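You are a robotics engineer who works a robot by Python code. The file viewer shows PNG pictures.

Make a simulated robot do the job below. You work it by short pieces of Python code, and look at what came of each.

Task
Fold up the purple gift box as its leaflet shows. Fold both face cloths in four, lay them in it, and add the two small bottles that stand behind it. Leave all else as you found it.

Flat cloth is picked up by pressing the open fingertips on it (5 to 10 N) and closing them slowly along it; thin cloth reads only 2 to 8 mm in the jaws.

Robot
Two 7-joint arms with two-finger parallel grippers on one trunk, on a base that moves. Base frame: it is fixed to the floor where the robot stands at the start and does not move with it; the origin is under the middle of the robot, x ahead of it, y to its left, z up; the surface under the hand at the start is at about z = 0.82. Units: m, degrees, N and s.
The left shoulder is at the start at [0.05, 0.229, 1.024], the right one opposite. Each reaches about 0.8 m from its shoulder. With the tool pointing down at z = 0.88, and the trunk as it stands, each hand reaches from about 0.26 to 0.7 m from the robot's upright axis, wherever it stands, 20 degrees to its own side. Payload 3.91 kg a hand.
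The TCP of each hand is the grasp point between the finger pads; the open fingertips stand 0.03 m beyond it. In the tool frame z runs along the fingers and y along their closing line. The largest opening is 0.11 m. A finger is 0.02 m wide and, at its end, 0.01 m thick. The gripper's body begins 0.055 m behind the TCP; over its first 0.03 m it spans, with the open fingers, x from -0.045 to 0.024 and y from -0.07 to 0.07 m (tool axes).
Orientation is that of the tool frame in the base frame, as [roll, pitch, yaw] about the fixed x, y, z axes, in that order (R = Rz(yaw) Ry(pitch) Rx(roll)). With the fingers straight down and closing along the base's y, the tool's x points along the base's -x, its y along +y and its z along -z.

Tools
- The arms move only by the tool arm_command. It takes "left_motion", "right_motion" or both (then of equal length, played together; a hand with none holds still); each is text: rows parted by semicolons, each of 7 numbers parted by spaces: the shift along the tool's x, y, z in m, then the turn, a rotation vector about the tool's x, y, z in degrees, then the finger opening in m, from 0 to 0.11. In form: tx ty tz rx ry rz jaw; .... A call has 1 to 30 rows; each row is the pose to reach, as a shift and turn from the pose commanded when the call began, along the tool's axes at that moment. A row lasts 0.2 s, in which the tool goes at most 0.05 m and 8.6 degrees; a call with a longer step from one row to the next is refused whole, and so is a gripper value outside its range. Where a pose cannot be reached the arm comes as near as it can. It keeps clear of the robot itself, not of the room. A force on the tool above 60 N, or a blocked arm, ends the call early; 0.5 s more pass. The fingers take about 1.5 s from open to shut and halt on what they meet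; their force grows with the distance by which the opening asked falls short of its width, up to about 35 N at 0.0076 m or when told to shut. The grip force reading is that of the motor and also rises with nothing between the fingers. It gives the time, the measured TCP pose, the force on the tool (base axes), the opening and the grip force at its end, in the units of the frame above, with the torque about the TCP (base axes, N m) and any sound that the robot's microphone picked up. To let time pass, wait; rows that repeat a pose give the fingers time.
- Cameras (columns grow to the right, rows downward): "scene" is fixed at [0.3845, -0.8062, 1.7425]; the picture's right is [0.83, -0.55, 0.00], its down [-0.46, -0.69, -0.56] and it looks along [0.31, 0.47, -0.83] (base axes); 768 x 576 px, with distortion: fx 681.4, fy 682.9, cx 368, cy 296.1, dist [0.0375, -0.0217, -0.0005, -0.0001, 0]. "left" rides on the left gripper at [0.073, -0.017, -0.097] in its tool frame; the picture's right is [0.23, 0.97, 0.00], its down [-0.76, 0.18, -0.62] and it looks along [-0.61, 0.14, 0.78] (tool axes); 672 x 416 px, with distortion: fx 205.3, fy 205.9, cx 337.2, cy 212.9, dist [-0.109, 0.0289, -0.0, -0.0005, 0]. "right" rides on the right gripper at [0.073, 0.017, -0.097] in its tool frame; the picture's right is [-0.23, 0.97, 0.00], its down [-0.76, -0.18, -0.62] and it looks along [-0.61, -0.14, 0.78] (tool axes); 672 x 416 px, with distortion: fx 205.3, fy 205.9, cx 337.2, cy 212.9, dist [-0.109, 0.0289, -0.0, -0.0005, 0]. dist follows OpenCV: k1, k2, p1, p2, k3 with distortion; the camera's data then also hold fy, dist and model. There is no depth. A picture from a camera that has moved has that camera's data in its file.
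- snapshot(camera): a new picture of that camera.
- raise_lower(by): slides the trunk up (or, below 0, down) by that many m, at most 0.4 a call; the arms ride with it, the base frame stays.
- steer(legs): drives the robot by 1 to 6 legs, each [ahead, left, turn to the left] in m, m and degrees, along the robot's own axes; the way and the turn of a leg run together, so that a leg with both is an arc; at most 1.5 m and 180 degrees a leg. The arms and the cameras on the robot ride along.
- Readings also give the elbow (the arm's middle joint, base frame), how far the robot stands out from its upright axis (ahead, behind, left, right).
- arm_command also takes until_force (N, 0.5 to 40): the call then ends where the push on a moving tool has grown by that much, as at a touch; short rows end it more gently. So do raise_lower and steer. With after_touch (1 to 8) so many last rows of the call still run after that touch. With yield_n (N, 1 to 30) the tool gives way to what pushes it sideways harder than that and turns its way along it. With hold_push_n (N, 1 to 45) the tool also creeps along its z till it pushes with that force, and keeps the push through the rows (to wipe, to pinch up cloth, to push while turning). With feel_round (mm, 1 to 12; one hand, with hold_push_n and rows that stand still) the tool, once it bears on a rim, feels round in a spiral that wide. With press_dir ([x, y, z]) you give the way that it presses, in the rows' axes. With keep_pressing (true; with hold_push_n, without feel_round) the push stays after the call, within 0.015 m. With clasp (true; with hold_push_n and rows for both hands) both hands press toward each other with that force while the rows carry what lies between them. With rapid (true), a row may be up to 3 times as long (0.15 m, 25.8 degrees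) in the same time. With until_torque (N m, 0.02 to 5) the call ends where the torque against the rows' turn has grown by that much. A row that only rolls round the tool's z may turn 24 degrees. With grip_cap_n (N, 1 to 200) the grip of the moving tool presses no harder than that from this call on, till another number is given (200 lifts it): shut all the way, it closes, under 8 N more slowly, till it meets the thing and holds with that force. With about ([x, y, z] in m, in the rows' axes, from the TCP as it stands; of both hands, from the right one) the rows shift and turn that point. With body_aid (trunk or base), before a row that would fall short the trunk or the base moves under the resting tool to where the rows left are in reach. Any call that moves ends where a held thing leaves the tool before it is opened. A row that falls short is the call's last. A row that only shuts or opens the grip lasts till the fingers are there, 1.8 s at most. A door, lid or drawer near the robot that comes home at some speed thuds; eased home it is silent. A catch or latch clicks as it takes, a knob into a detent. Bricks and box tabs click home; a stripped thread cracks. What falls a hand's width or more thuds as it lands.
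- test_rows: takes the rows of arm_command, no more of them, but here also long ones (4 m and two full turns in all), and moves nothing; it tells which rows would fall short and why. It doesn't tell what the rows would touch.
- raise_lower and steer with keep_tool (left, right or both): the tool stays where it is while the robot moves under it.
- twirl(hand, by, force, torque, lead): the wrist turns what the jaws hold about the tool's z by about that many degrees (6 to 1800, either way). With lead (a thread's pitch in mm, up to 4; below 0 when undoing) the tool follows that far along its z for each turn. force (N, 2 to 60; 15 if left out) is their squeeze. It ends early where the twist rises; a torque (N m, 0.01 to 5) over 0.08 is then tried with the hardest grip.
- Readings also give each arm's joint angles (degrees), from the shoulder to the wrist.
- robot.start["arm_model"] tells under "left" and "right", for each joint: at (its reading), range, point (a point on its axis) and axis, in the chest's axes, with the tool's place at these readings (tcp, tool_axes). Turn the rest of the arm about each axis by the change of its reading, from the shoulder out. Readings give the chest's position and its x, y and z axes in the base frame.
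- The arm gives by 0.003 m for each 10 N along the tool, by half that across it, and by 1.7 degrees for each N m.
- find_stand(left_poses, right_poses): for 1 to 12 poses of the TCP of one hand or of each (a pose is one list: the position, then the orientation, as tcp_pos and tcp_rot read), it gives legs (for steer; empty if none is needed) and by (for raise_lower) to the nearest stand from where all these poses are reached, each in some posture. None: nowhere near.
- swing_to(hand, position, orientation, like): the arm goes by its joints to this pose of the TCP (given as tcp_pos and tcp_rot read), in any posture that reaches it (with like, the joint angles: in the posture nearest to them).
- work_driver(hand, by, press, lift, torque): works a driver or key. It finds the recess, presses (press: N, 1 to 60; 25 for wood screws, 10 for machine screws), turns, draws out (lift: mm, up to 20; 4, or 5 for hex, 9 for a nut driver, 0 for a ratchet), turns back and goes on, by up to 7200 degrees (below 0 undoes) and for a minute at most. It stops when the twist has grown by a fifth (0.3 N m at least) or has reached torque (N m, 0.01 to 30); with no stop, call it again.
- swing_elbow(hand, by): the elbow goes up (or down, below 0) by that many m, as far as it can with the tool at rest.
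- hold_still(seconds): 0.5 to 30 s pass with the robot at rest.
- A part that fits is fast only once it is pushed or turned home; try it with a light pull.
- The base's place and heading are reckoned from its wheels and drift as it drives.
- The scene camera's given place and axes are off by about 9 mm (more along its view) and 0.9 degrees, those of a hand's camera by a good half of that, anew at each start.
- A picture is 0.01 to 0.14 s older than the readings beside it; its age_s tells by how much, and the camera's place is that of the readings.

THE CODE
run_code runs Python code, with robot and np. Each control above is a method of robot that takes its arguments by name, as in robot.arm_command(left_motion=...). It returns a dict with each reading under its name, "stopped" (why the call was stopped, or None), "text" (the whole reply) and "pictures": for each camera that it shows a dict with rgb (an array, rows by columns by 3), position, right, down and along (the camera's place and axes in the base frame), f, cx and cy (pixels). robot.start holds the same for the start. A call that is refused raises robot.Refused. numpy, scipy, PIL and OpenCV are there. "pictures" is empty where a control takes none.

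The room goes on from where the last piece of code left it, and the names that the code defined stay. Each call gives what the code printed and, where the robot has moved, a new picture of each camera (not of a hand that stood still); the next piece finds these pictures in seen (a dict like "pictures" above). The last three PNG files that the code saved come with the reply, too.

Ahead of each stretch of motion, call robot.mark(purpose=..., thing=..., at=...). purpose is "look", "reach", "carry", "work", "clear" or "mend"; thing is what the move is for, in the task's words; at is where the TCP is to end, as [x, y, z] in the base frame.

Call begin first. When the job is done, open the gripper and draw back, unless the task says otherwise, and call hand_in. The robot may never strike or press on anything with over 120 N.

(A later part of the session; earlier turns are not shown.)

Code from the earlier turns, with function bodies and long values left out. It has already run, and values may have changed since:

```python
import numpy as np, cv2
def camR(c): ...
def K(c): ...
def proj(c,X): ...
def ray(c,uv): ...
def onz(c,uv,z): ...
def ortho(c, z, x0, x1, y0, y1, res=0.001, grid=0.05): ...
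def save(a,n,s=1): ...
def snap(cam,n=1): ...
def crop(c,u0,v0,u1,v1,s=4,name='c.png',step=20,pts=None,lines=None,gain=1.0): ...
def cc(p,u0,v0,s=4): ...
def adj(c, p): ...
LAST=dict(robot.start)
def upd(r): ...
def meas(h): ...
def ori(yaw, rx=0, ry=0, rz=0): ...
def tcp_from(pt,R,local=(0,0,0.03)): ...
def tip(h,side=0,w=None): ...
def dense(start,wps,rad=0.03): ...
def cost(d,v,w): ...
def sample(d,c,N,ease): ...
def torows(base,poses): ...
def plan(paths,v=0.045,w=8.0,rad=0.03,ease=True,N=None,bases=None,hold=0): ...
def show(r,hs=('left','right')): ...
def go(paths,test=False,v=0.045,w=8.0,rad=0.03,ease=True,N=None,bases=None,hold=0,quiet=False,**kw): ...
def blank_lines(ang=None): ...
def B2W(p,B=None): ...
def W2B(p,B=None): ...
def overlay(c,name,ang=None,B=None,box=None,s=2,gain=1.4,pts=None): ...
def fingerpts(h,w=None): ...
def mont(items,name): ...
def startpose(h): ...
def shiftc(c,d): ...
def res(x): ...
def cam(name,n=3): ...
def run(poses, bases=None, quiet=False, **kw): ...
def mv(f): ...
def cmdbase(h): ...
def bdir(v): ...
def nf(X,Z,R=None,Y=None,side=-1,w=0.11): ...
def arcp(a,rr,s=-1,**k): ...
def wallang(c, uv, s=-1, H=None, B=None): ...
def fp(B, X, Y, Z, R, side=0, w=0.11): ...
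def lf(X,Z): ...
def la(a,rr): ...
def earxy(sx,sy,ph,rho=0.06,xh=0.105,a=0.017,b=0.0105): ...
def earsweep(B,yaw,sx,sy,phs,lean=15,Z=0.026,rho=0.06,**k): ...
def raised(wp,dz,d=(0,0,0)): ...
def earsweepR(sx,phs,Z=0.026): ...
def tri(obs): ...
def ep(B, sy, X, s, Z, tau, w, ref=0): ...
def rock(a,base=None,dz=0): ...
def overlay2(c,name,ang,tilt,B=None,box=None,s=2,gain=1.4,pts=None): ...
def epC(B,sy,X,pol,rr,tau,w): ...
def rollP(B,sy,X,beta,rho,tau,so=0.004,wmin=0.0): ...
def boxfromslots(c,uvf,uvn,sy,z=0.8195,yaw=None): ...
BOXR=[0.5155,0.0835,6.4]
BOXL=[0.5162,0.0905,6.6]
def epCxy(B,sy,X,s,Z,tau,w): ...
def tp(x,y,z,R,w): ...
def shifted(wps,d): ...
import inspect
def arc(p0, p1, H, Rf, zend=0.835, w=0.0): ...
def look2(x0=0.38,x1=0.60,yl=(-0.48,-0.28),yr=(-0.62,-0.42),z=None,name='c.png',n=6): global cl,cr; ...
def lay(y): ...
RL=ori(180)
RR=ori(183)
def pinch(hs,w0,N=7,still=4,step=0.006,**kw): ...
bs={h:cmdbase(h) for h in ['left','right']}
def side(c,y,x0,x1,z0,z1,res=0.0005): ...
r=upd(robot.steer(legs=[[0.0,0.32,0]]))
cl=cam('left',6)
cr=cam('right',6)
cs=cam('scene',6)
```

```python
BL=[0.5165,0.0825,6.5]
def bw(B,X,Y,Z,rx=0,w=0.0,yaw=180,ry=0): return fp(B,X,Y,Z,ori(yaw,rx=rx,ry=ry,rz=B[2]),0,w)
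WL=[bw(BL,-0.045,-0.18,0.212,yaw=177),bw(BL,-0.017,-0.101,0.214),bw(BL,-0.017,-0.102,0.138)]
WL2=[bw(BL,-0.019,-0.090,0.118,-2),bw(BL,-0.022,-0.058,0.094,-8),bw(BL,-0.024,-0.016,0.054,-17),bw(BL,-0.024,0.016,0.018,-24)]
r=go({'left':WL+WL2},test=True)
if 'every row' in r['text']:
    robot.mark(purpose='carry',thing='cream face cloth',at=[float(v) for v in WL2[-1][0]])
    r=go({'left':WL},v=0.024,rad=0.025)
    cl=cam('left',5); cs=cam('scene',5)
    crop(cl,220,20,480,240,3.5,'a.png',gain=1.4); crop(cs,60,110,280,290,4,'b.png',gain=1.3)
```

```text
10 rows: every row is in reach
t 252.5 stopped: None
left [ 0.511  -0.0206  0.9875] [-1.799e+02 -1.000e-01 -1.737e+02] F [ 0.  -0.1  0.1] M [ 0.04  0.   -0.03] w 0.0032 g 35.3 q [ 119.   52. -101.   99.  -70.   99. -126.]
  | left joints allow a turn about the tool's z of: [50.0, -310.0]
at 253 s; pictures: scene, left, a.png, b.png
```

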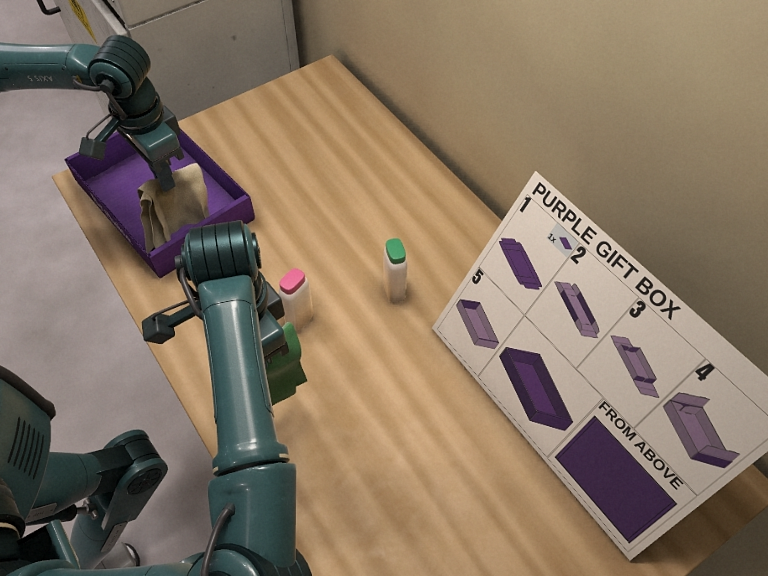

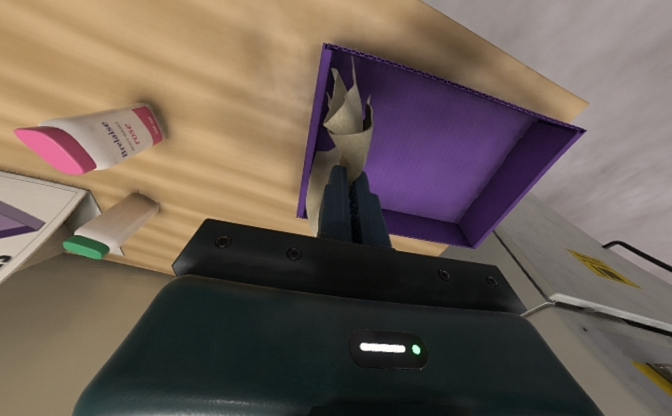

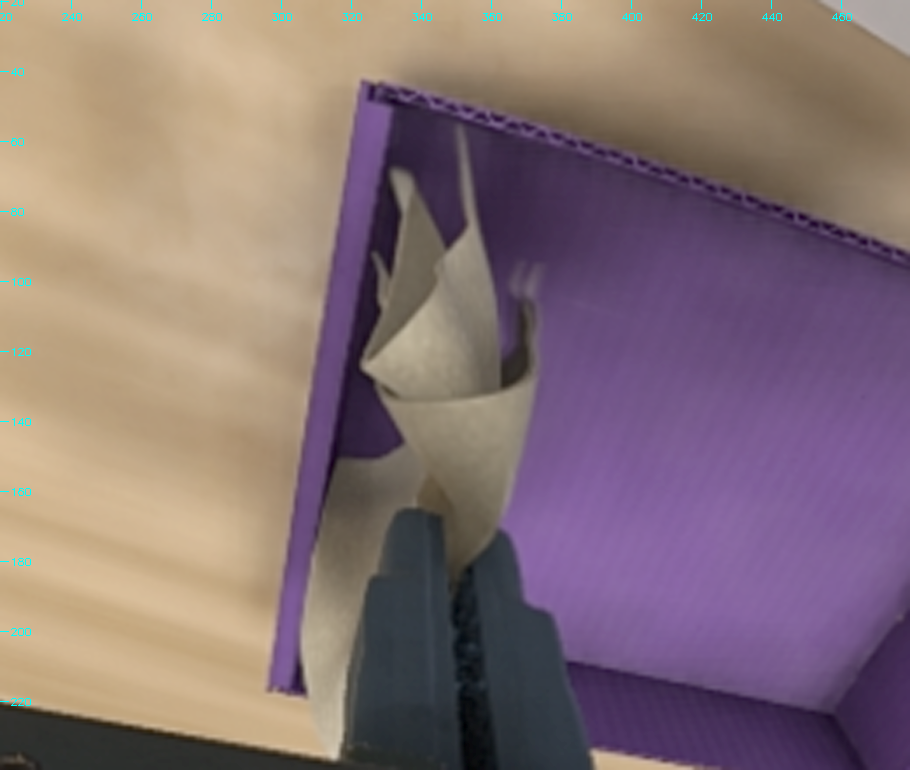

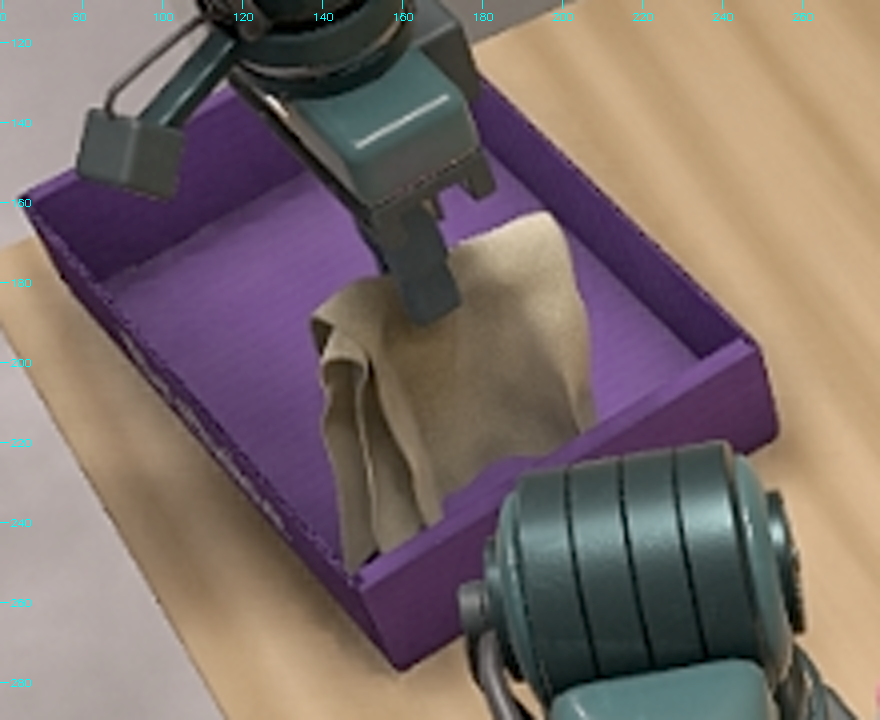

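```python
WL2=[bw(BL,-0.017,-0.088,0.120,-2),bw(BL,-0.019,-0.052,0.094,-8),bw(BL,-0.021,-0.008,0.054,-17),bw(BL,-0.021,0.024,0.020,-24)]
r=go({'left':WL2},v=0.026,w=7,ease=False)
def boxview(c,B,Z=0.005,res=0.0004,XX=(-0.11,0.11),YY=(-0.15,0.15)):
    Xs=np.arange(XX[1],XX[0],-res); Ys=np.arange(YY[1],YY[0],-res)
    X,Y=np.meshgrid(Xs,Ys,indexing='ij')
    uv=proj(c,B2W(np.c_[X.ravel(),Y.ravel(),np.full(X.size,Z)],B)).reshape(X.shape+(2,)).astype(np.float32)
    o=np.ascontiguousarray(cv2.remap(np.clip(c['rgb']*1.25,0,255).astype(np.uint8),uv[...,0],uv[...,1],cv2.INTER_CUBIC))
    for x in np.arange(-0.1,0.101,0.02):
        rr=int(round((XX[1]-x)/res)); o[rr:rr+1,::4]=(0,255,255); cv2.putText(o,'%.2f'%x,(2,rr-2),0,0.4,(255,255,255),1)
    for y in np.arange(-0.14,0.141,0.02):
        cc=int(round((YY[1]-y)/res)); o[::4,cc:cc+1]=(0,255,255); cv2.putText(o,'%.2f'%y,(cc+2,12),0,0.4,(255,255,255),1)
    return o
cl=cam('left',5); cs=cam('scene',5)
save(boxview(cl,BL),'a.png'); crop(cs,60,110,280,290,4,'b.png',gain=1.3)
```

```text
t 256.2 stopped: None
left [0.4925 0.1159 0.867 ] [-1.561e+02  1.000e-01 -1.734e+02] F [-0.4  0.3  0.1] M [ 0.04 -0.05  0.04] w 0.0032 g 34.6 q [ 103.   80. -102.   96.  -66.   81. -158.]
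  | left joints allow a turn about the tool's z of: [10.0, -330.0]
at 256 s; pictures: scene, left, a.png, b.png
```

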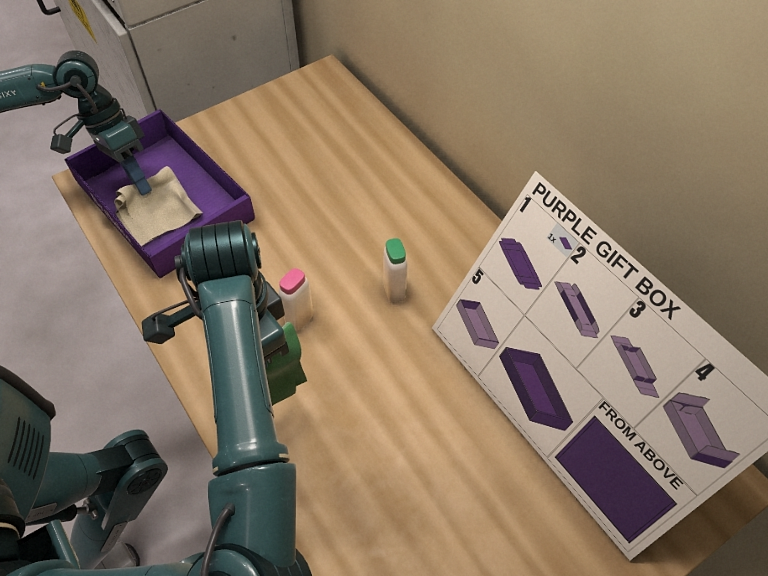

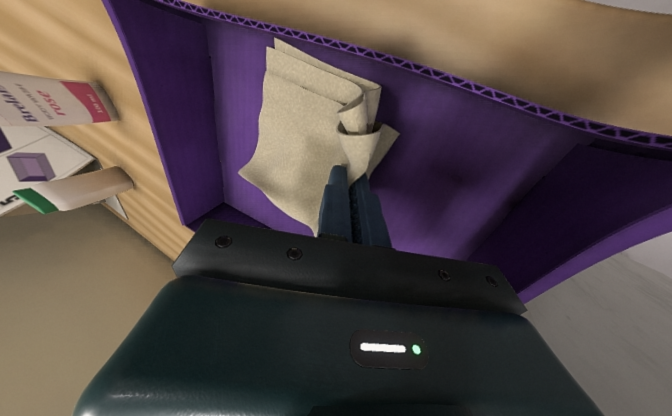

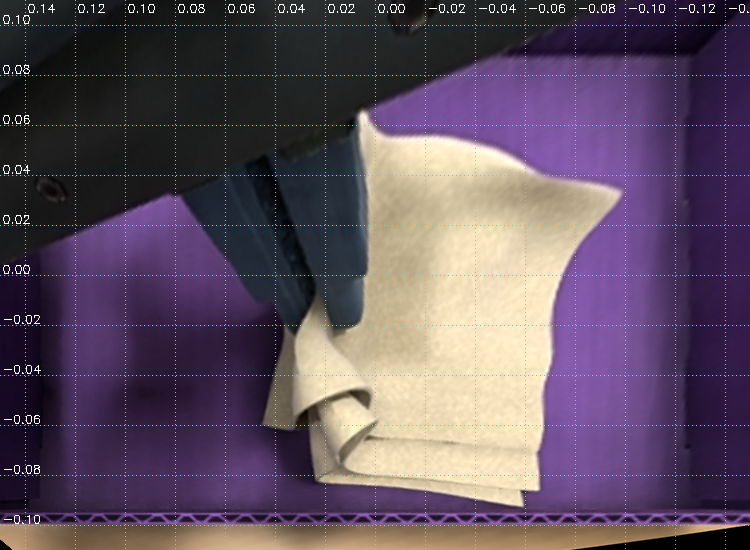

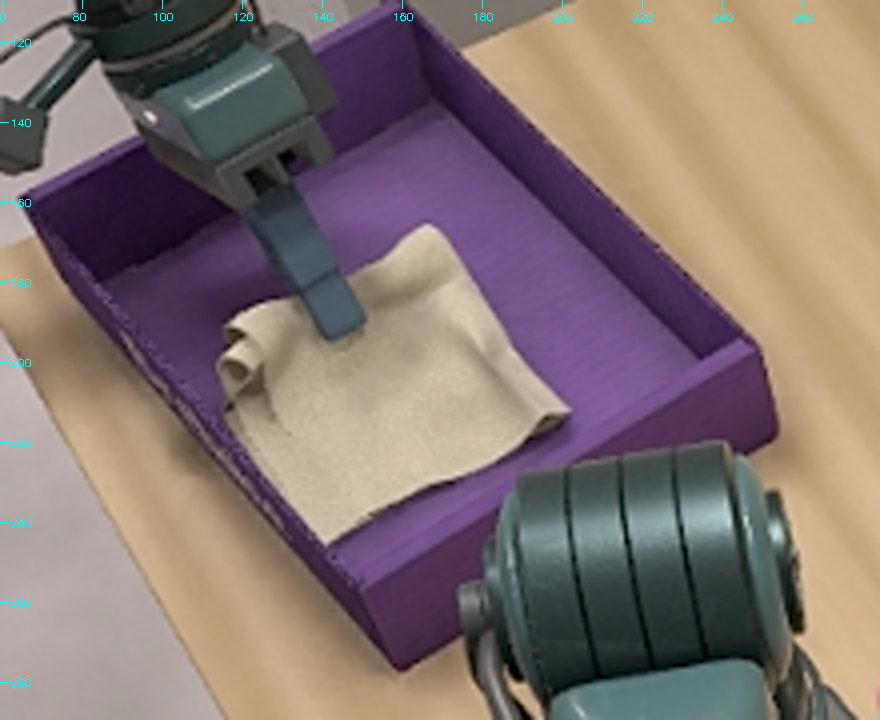

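```python
WL3=[bw(BL,-0.020,0.050,0.019,-17),bw(BL,-0.020,0.082,0.016,-11)]
r=go({'left':WL3},test=True,v=0.016,w=5)
if 'every row' in r['text']:
    r=go({'left':WL3},v=0.016,w=5)
    cl=cam('left',5); cs=cam('scene',5)
    save(boxview(cl,BL),'a.png'); crop(cs,60,110,280,290,4,'b.png',gain=1.3)
```

```text
5 rows: every row is in reach
t 257.9 stopped: None
left [0.4867 0.1674 0.8649] [-169.     0.  -173.5] F [-0.3 -0.4  0. ] M [ 0.04 -0.03  0.02] w 0.0032 g 34.9 q [ 104.   80. -101.   94.  -77.   89. -159.]
  | left joints allow a turn about the tool's z of: [10.0, -330.0]
at 258 s; pictures: scene, left, a.png, b.png
```

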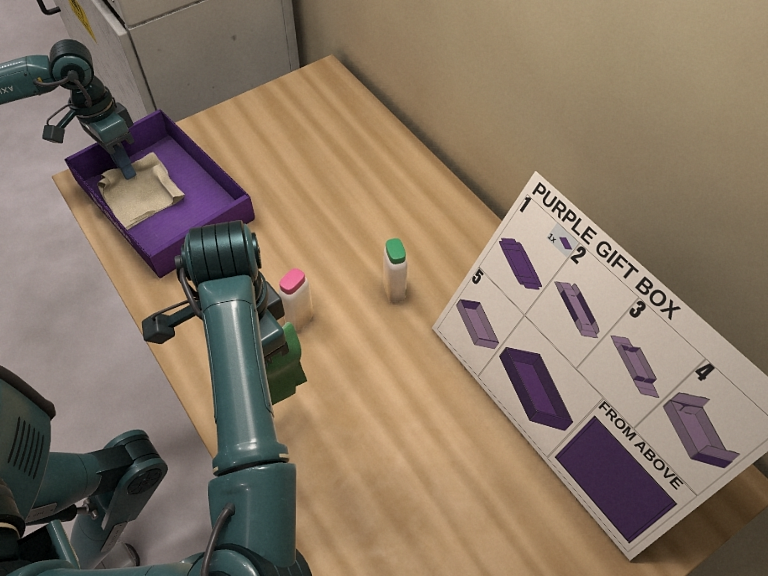

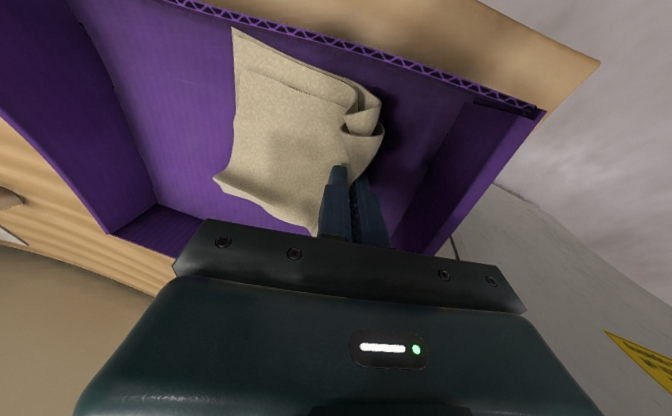

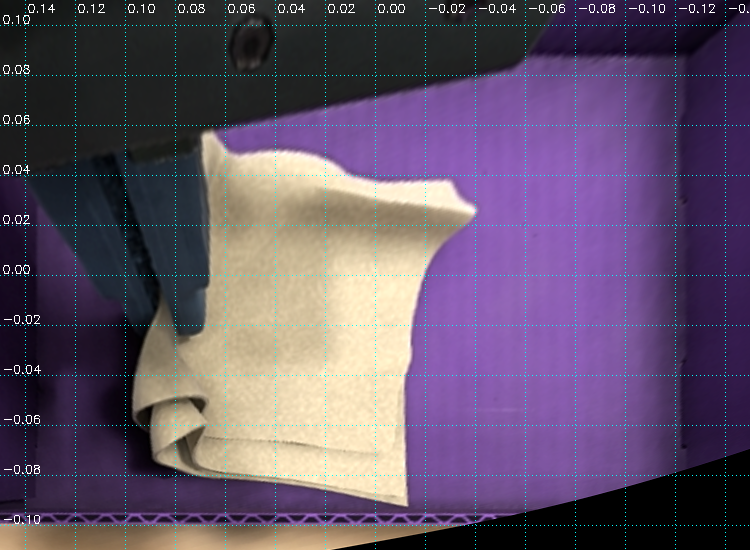

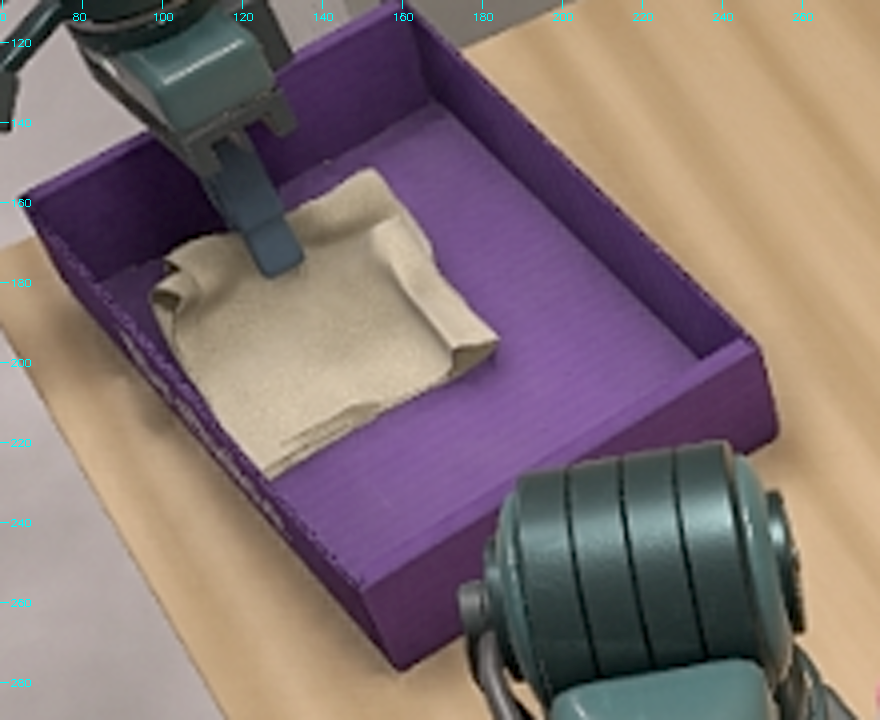

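```python
robot.mark(purpose='clear',thing='cream face cloth',at=[0.487,0.175,0.925])
P=[bw(BL,-0.020,0.083,0.016,-10,0.012),bw(BL,-0.020,0.085,0.018,-8,0.022),bw(BL,-0.020,0.089,0.028,-5,0.024),bw(BL,-0.020,0.094,0.048,-2,0.024),bw(BL,-0.020,0.095,0.072,0,0.024)]
r=run({'left':P},grip_cap_n=200)
cl=cam('left',5); cs=cam('scene',5)
save(boxview(cl,BL),'a.png'); crop(cs,60,110,280,290,4,'b.png',gain=1.3)
```

```text
t 260.0 stopped: None
left [0.4854 0.1743 0.9208] [ 1.800e+02 -1.000e-01 -1.735e+02] F [-0.3 -0.2  0.4] M [ 0.04 -0.04  0.  ] w 0.0236 g 0.1 q [ 114.   77. -102.   96.  -84.  100. -154.]
  | left joints allow a turn about the tool's z of: [10.0, -320.0]
at 260 s; pictures: scene, left, a.png, b.png
```

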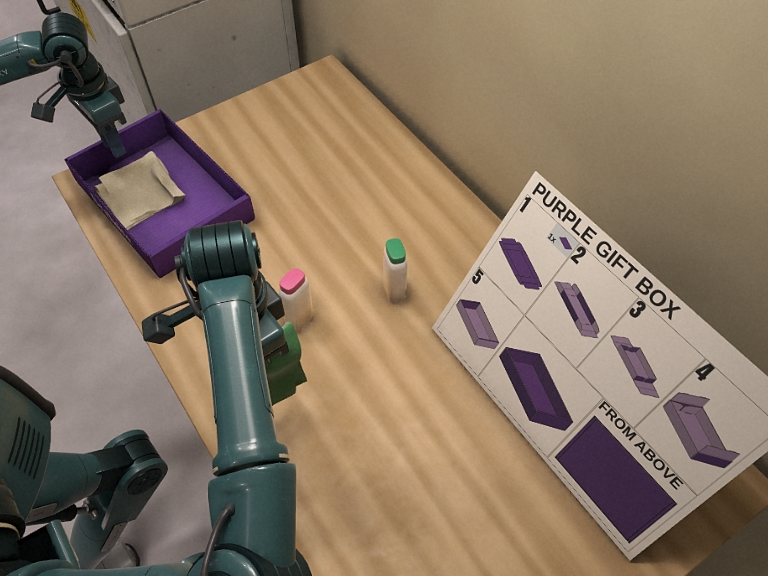

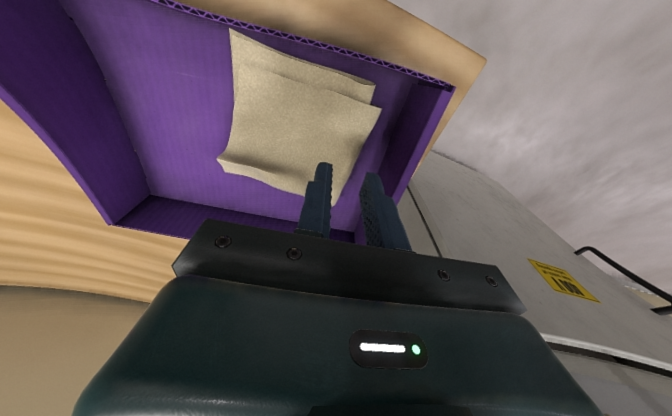

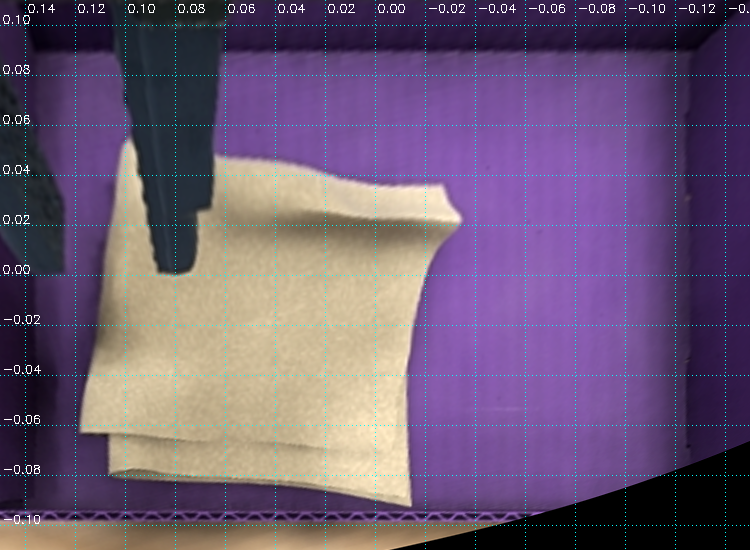

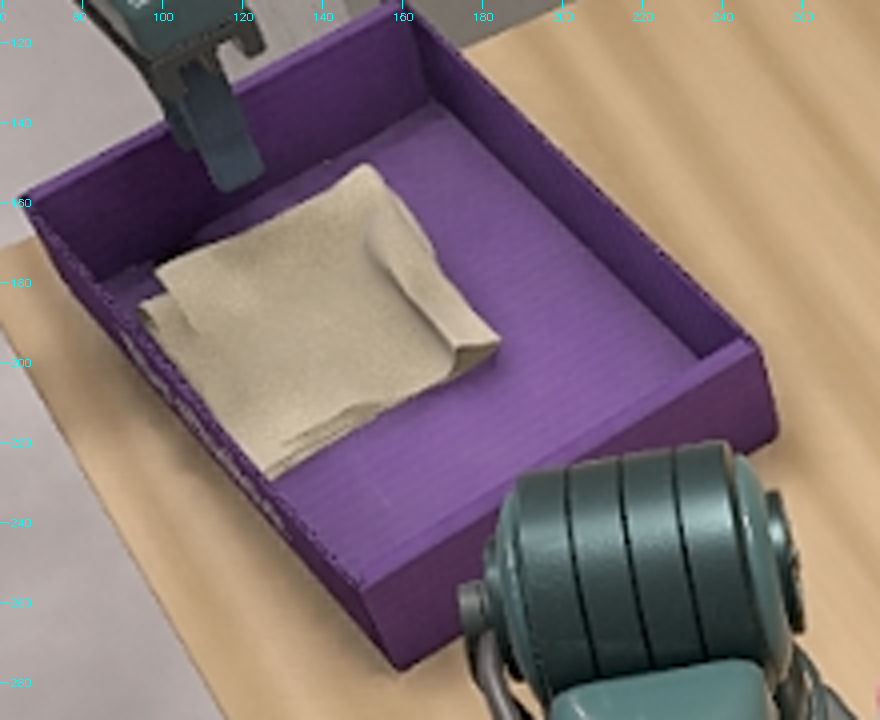

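```python
robot.mark(purpose='clear',thing='cream face cloth',at=[0.39,0.13,1.01])
r=go({'left':[tp(0.47,0.168,0.95,ori(187),0.05),tp(0.39,0.13,0.98,ori(195),0.08)]},quiet=True)
robot.mark(purpose='carry',thing='green face cloth',at=[0.477,-0.155,1.04])
r=upd(robot.steer(legs=[[0.008,0.25,0.9]])); show(r); print(LAST['robot x, y, heading'])
cr=cam('right',6); cs=cam('scene',5)
save(np.hstack([ortho(cr,0.8805,0.38,0.66,-0.10,0.28,0.0005,grid=0.02),ortho(cr,0.8205,0.38,0.66,-0.10,0.28,0.0005,grid=0.02)]),'a.png')
```

```text
t 264.5 stopped: None
left [0.3914 0.3799 1.0095] [-1.800e+02 -1.000e-01 -1.644e+02] F [ 0.  -0.4 -0.1] M [ 0.07 -0.01  0.01] w 0.0802 g 0.1 q [ 147.   83. -116.  113.  -71.  115. -132.]
right [ 0.4735 -0.1585  1.0383] [-179.6   -0.2 -176.4] F [-0.4  0.2 -0.4] M [-0.02 -0.06 -0.03] w 0.0029 g 34.8 q [ 120.   36.  -90.  101.  -62.  103. -116.]
[0.0699, -0.0278, 0.1]
at 265 s; pictures: scene, right, left, a.png
```

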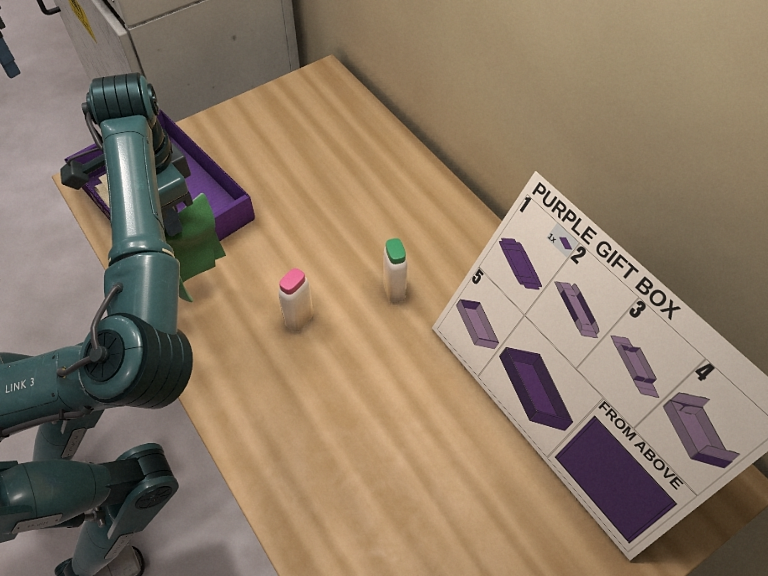

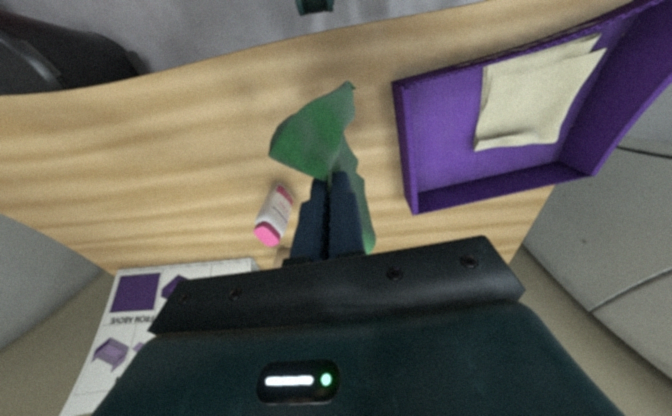

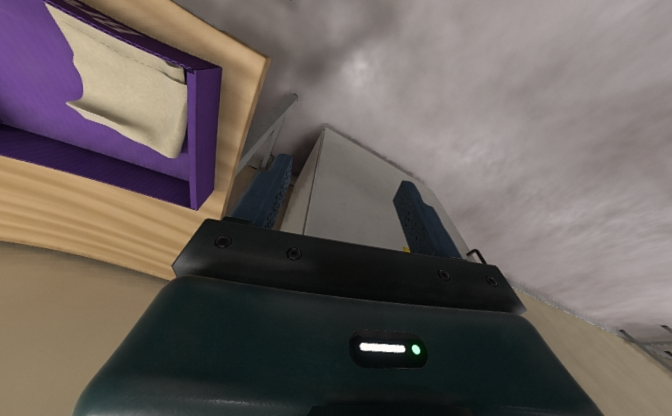

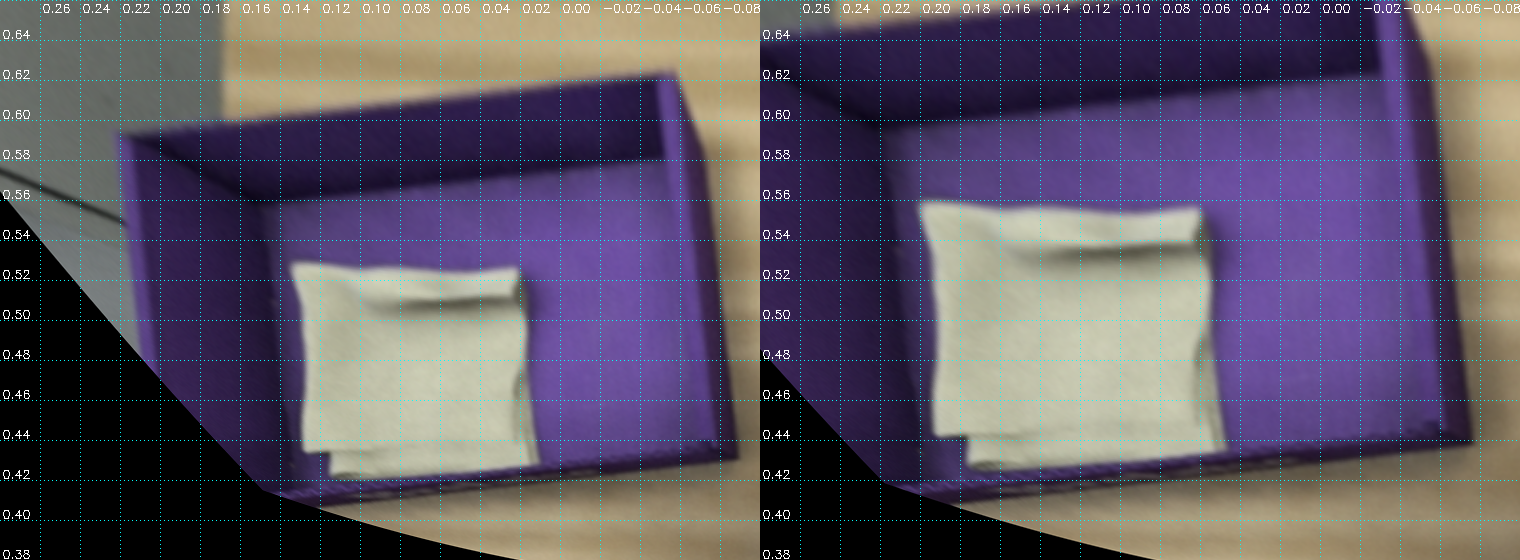

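```python
BR=[0.5155,0.0735,6.4]
save(side(cs,-0.155,0.38,0.58,0.83,1.06),'a.png'); crop(cs,140,170,260,320,6,'b.png',gain=1.5)
WR=[bw(BR,-0.05,-0.20,0.218,yaw=178),bw(BR,-0.022,-0.06,0.220),bw(BR,-0.022,0.056,0.19),bw(BR,-0.022,0.058,0.152)]
WR2=[bw(BR,-0.023,0.040,0.128,2),bw(BR,-0.026,0.0,0.098,8),bw(BR,-0.028,-0.047,0.056,14),bw(BR,-0.028,-0.082,0.019,11)]
r=go({'right':WR+WR2},test=True)
```

```text
14 rows: every row is in reach
at 265 s; pictures: scene, a.png, b.png
```

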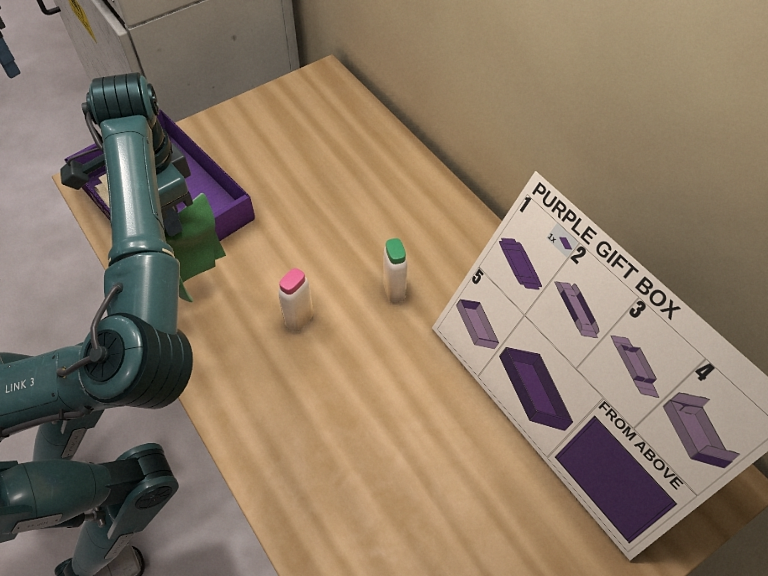

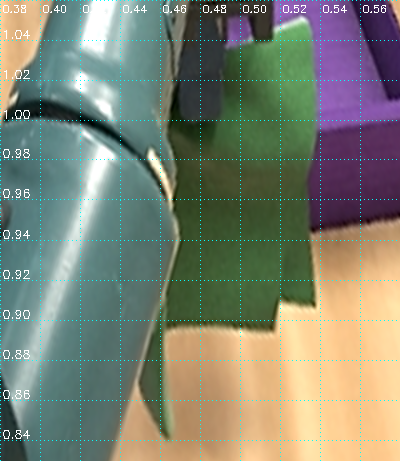

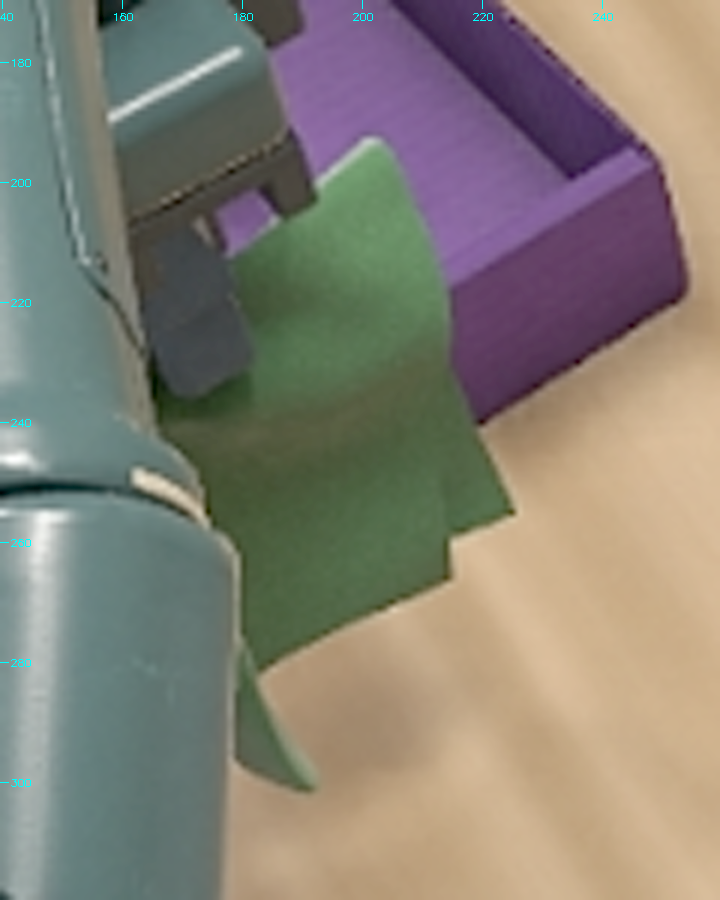

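```python
crop(cr,250,60,400,270,5,'a.png',gain=1.7)
print('tips',tip('right',0).round(3))
print('wing',tri([(cr,(270,154)),(cs,(192,301))]))
for uv in [(270,154),(348,82),(354,88),(357,162),(362,185),(373,248)]:
    print(uv,[onz(cr,uv,z).round(3)[0].tolist() for z in (0.88,0.92,0.97,1.02)])
cl=cam('left',3)
```

```text
tips [ 0.473 -0.159  1.008]
wing (array([ 0.46142904, -0.22334856,  0.93906956]), [array([-2.9, -6. ]), array([ 3.1, -3.3])])
(270, 154) [[0.489, -0.247, 0.88], [0.475, -0.23, 0.92], [0.457, -0.21, 0.97], [0.44, -0.19, 1.02]]
(348, 82) [[0.424, -0.135, 0.88], [0.42, -0.136, 0.92], [0.416, -0.138, 0.97], [0.411, -0.14, 1.02]]
(354, 88) [[0.431, -0.129, 0.88], [0.426, -0.132, 0.92], [0.42, -0.134, 0.97], [0.414, -0.137, 1.02]]
(357, 162) [[0.519, -0.136, 0.88], [0.5, -0.137, 0.92], [0.477, -0.139, 0.97], [0.453, -0.14, 1.02]]
(362, 185) [[0.556, -0.133, 0.88], [0.531, -0.135, 0.92], [0.5, -0.137, 0.97], [0.47, -0.139, 1.02]]
(373, 248) [[0.693, -0.125, 0.88], [0.647, -0.128, 0.92], [0.589, -0.131, 0.97], [0.531, -0.135, 1.02]]
at 265 s; pictures: a.png
```

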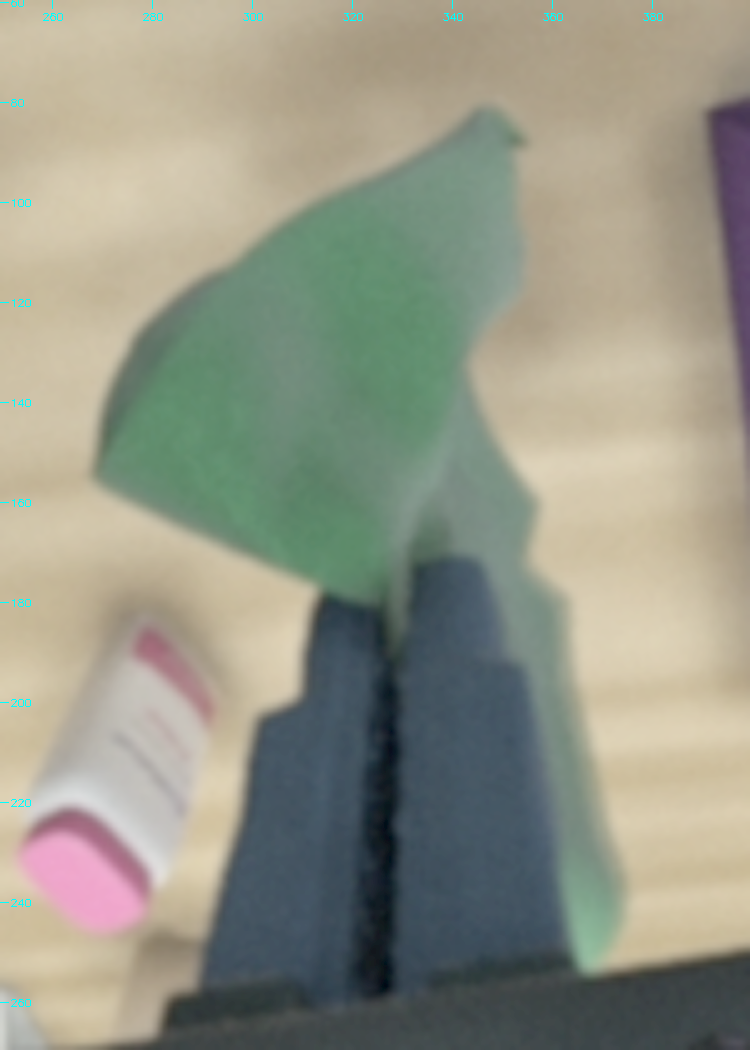

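```python
WR=[bw(BR,-0.055,-0.215,0.218,yaw=155),bw(BR,-0.03,-0.10,0.220,yaw=90),bw(BR,-0.017,0.030,0.205,yaw=20),bw(BR,-0.017,0.052,0.185,yaw=5),bw(BR,-0.017,0.052,0.156,yaw=0)]
WR2=[bw(BR,-0.018,0.036,0.130,2,yaw=0),bw(BR,-0.020,0.0,0.100,8,yaw=0),bw(BR,-0.021,-0.046,0.058,14,yaw=0),bw(BR,-0.021,-0.082,0.019,11,yaw=0)]
r=go({'right':WR+WR2},test=True)
if 'every row' in r['text']:
    robot.mark(purpose='carry',thing='green face cloth',at=[float(v) for v in WR2[-1][0]])
    r=go({'right':WR},v=0.03,w=8.3,rad=0.025)
    cl=cam('left',5); cr=cam('right',5); cs=cam('scene',5)
    crop(cl,0,0,230,220,4,'a.png',gain=1.4); crop(cs,60,90,280,290,4,'b.png',gain=1.3)
```

```text
28 rows: every row is in reach
t 270.0 stopped: None
right [0.493  0.123  1.0053] [ 1.798e+02 -1.000e-01  6.500e+00] F [ 0.  -0.1 -0.3] M [ 0.   -0.01  0.04] w 0.0029 g 34.8 q [ 131.  -18. -116.   56.  -37.   85.   56.]
  | right joints allow a turn about the tool's z of: [20.0, -240.0]
at 270 s; pictures: scene, right, a.png, b.png
```

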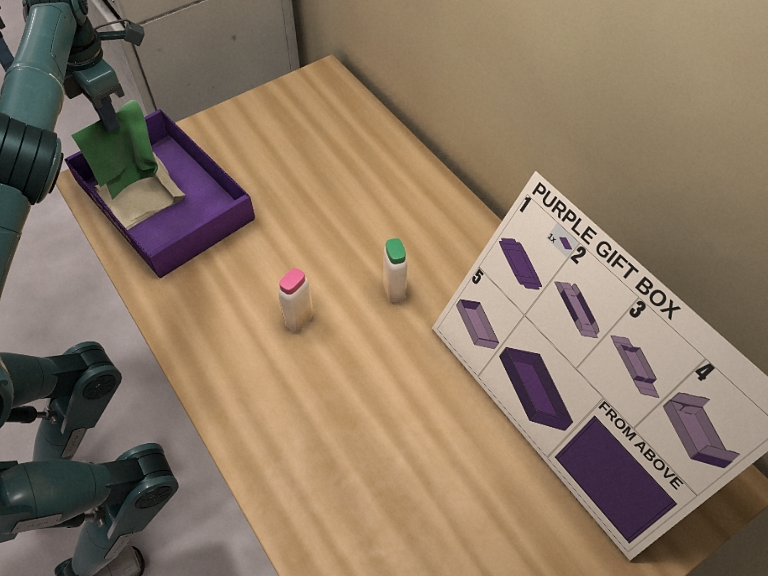

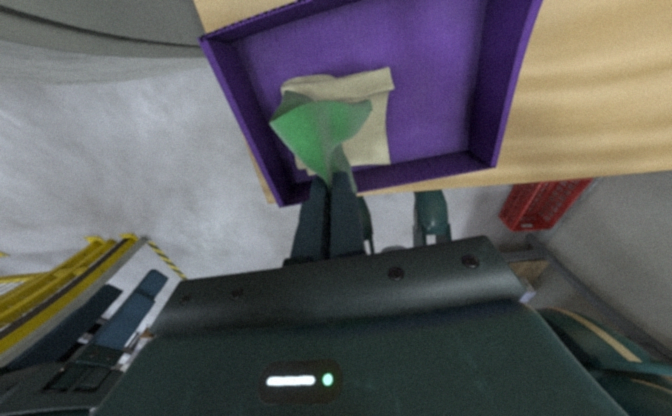

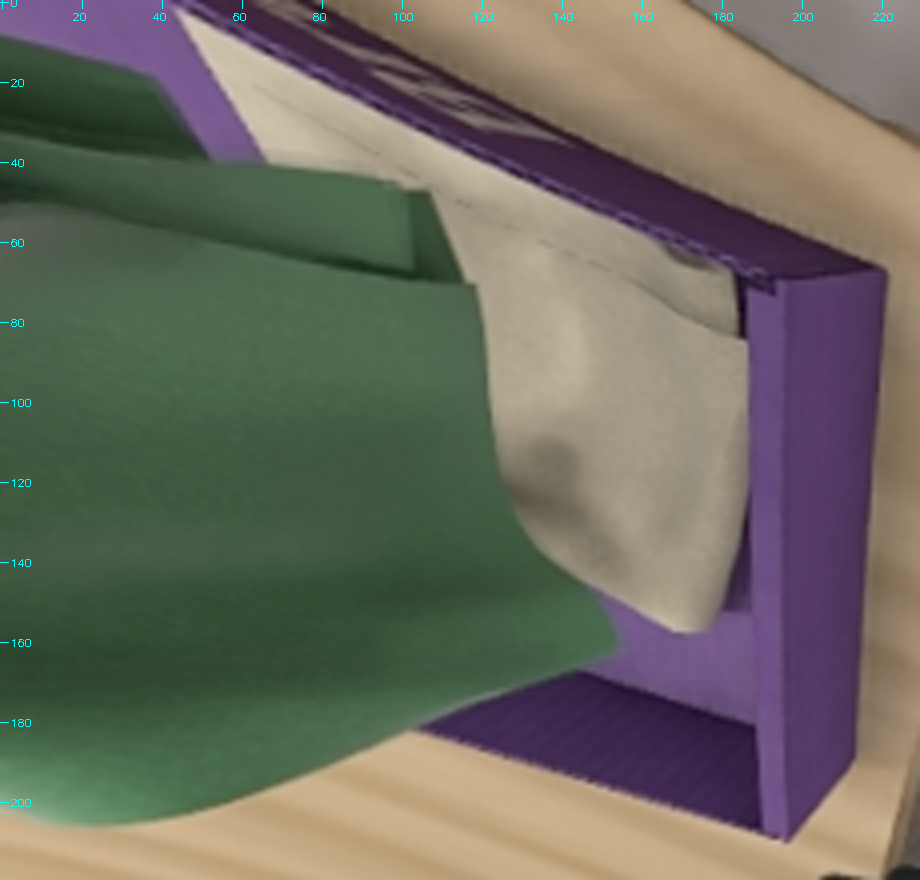

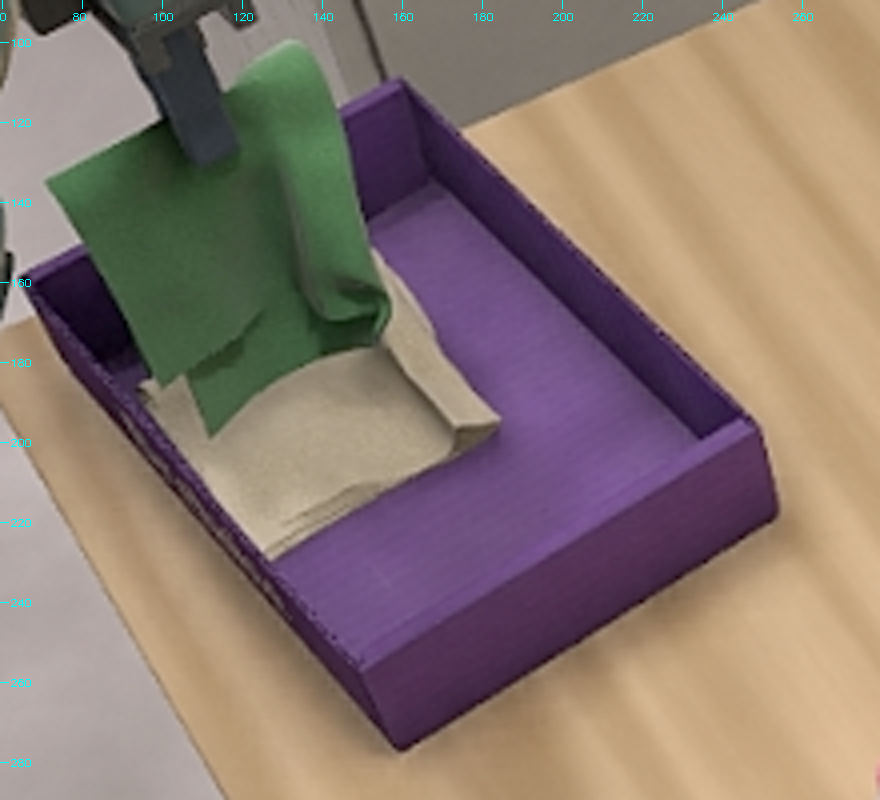

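```python
WR2=[bw(BR,-0.018,0.034,0.132,2,yaw=0),bw(BR,-0.019,-0.004,0.102,8,yaw=0),bw(BR,-0.020,-0.050,0.060,13,yaw=0),bw(BR,-0.020,-0.084,0.020,10,yaw=0)]
r=go({'right':WR2},v=0.026,w=7,ease=False)
cl=cam('left',5); cr=cam('right',5); cs=cam('scene',5)
save(boxview(cr,BR),'a.png'); crop(cs,60,110,280,290,4,'b.png',gain=1.3); crop(cl,0,0,230,220,4,'c.png',gain=1.4)
```

```text
t 272.2 stopped: None
right [ 0.5047 -0.0174  0.8685] [-1.695e+02 -1.000e-01  6.400e+00] F [-0.2  0.7  0.2] M [-0.13 -0.04  0.03] w 0.0029 g 34.6 q [ 124.   10. -126.   96.  -49.   53.   56.]
  | right joints allow a turn about the tool's z of: [140.0, -240.0]
at 272 s; pictures: scene, right, a.png, b.png, c.png
```

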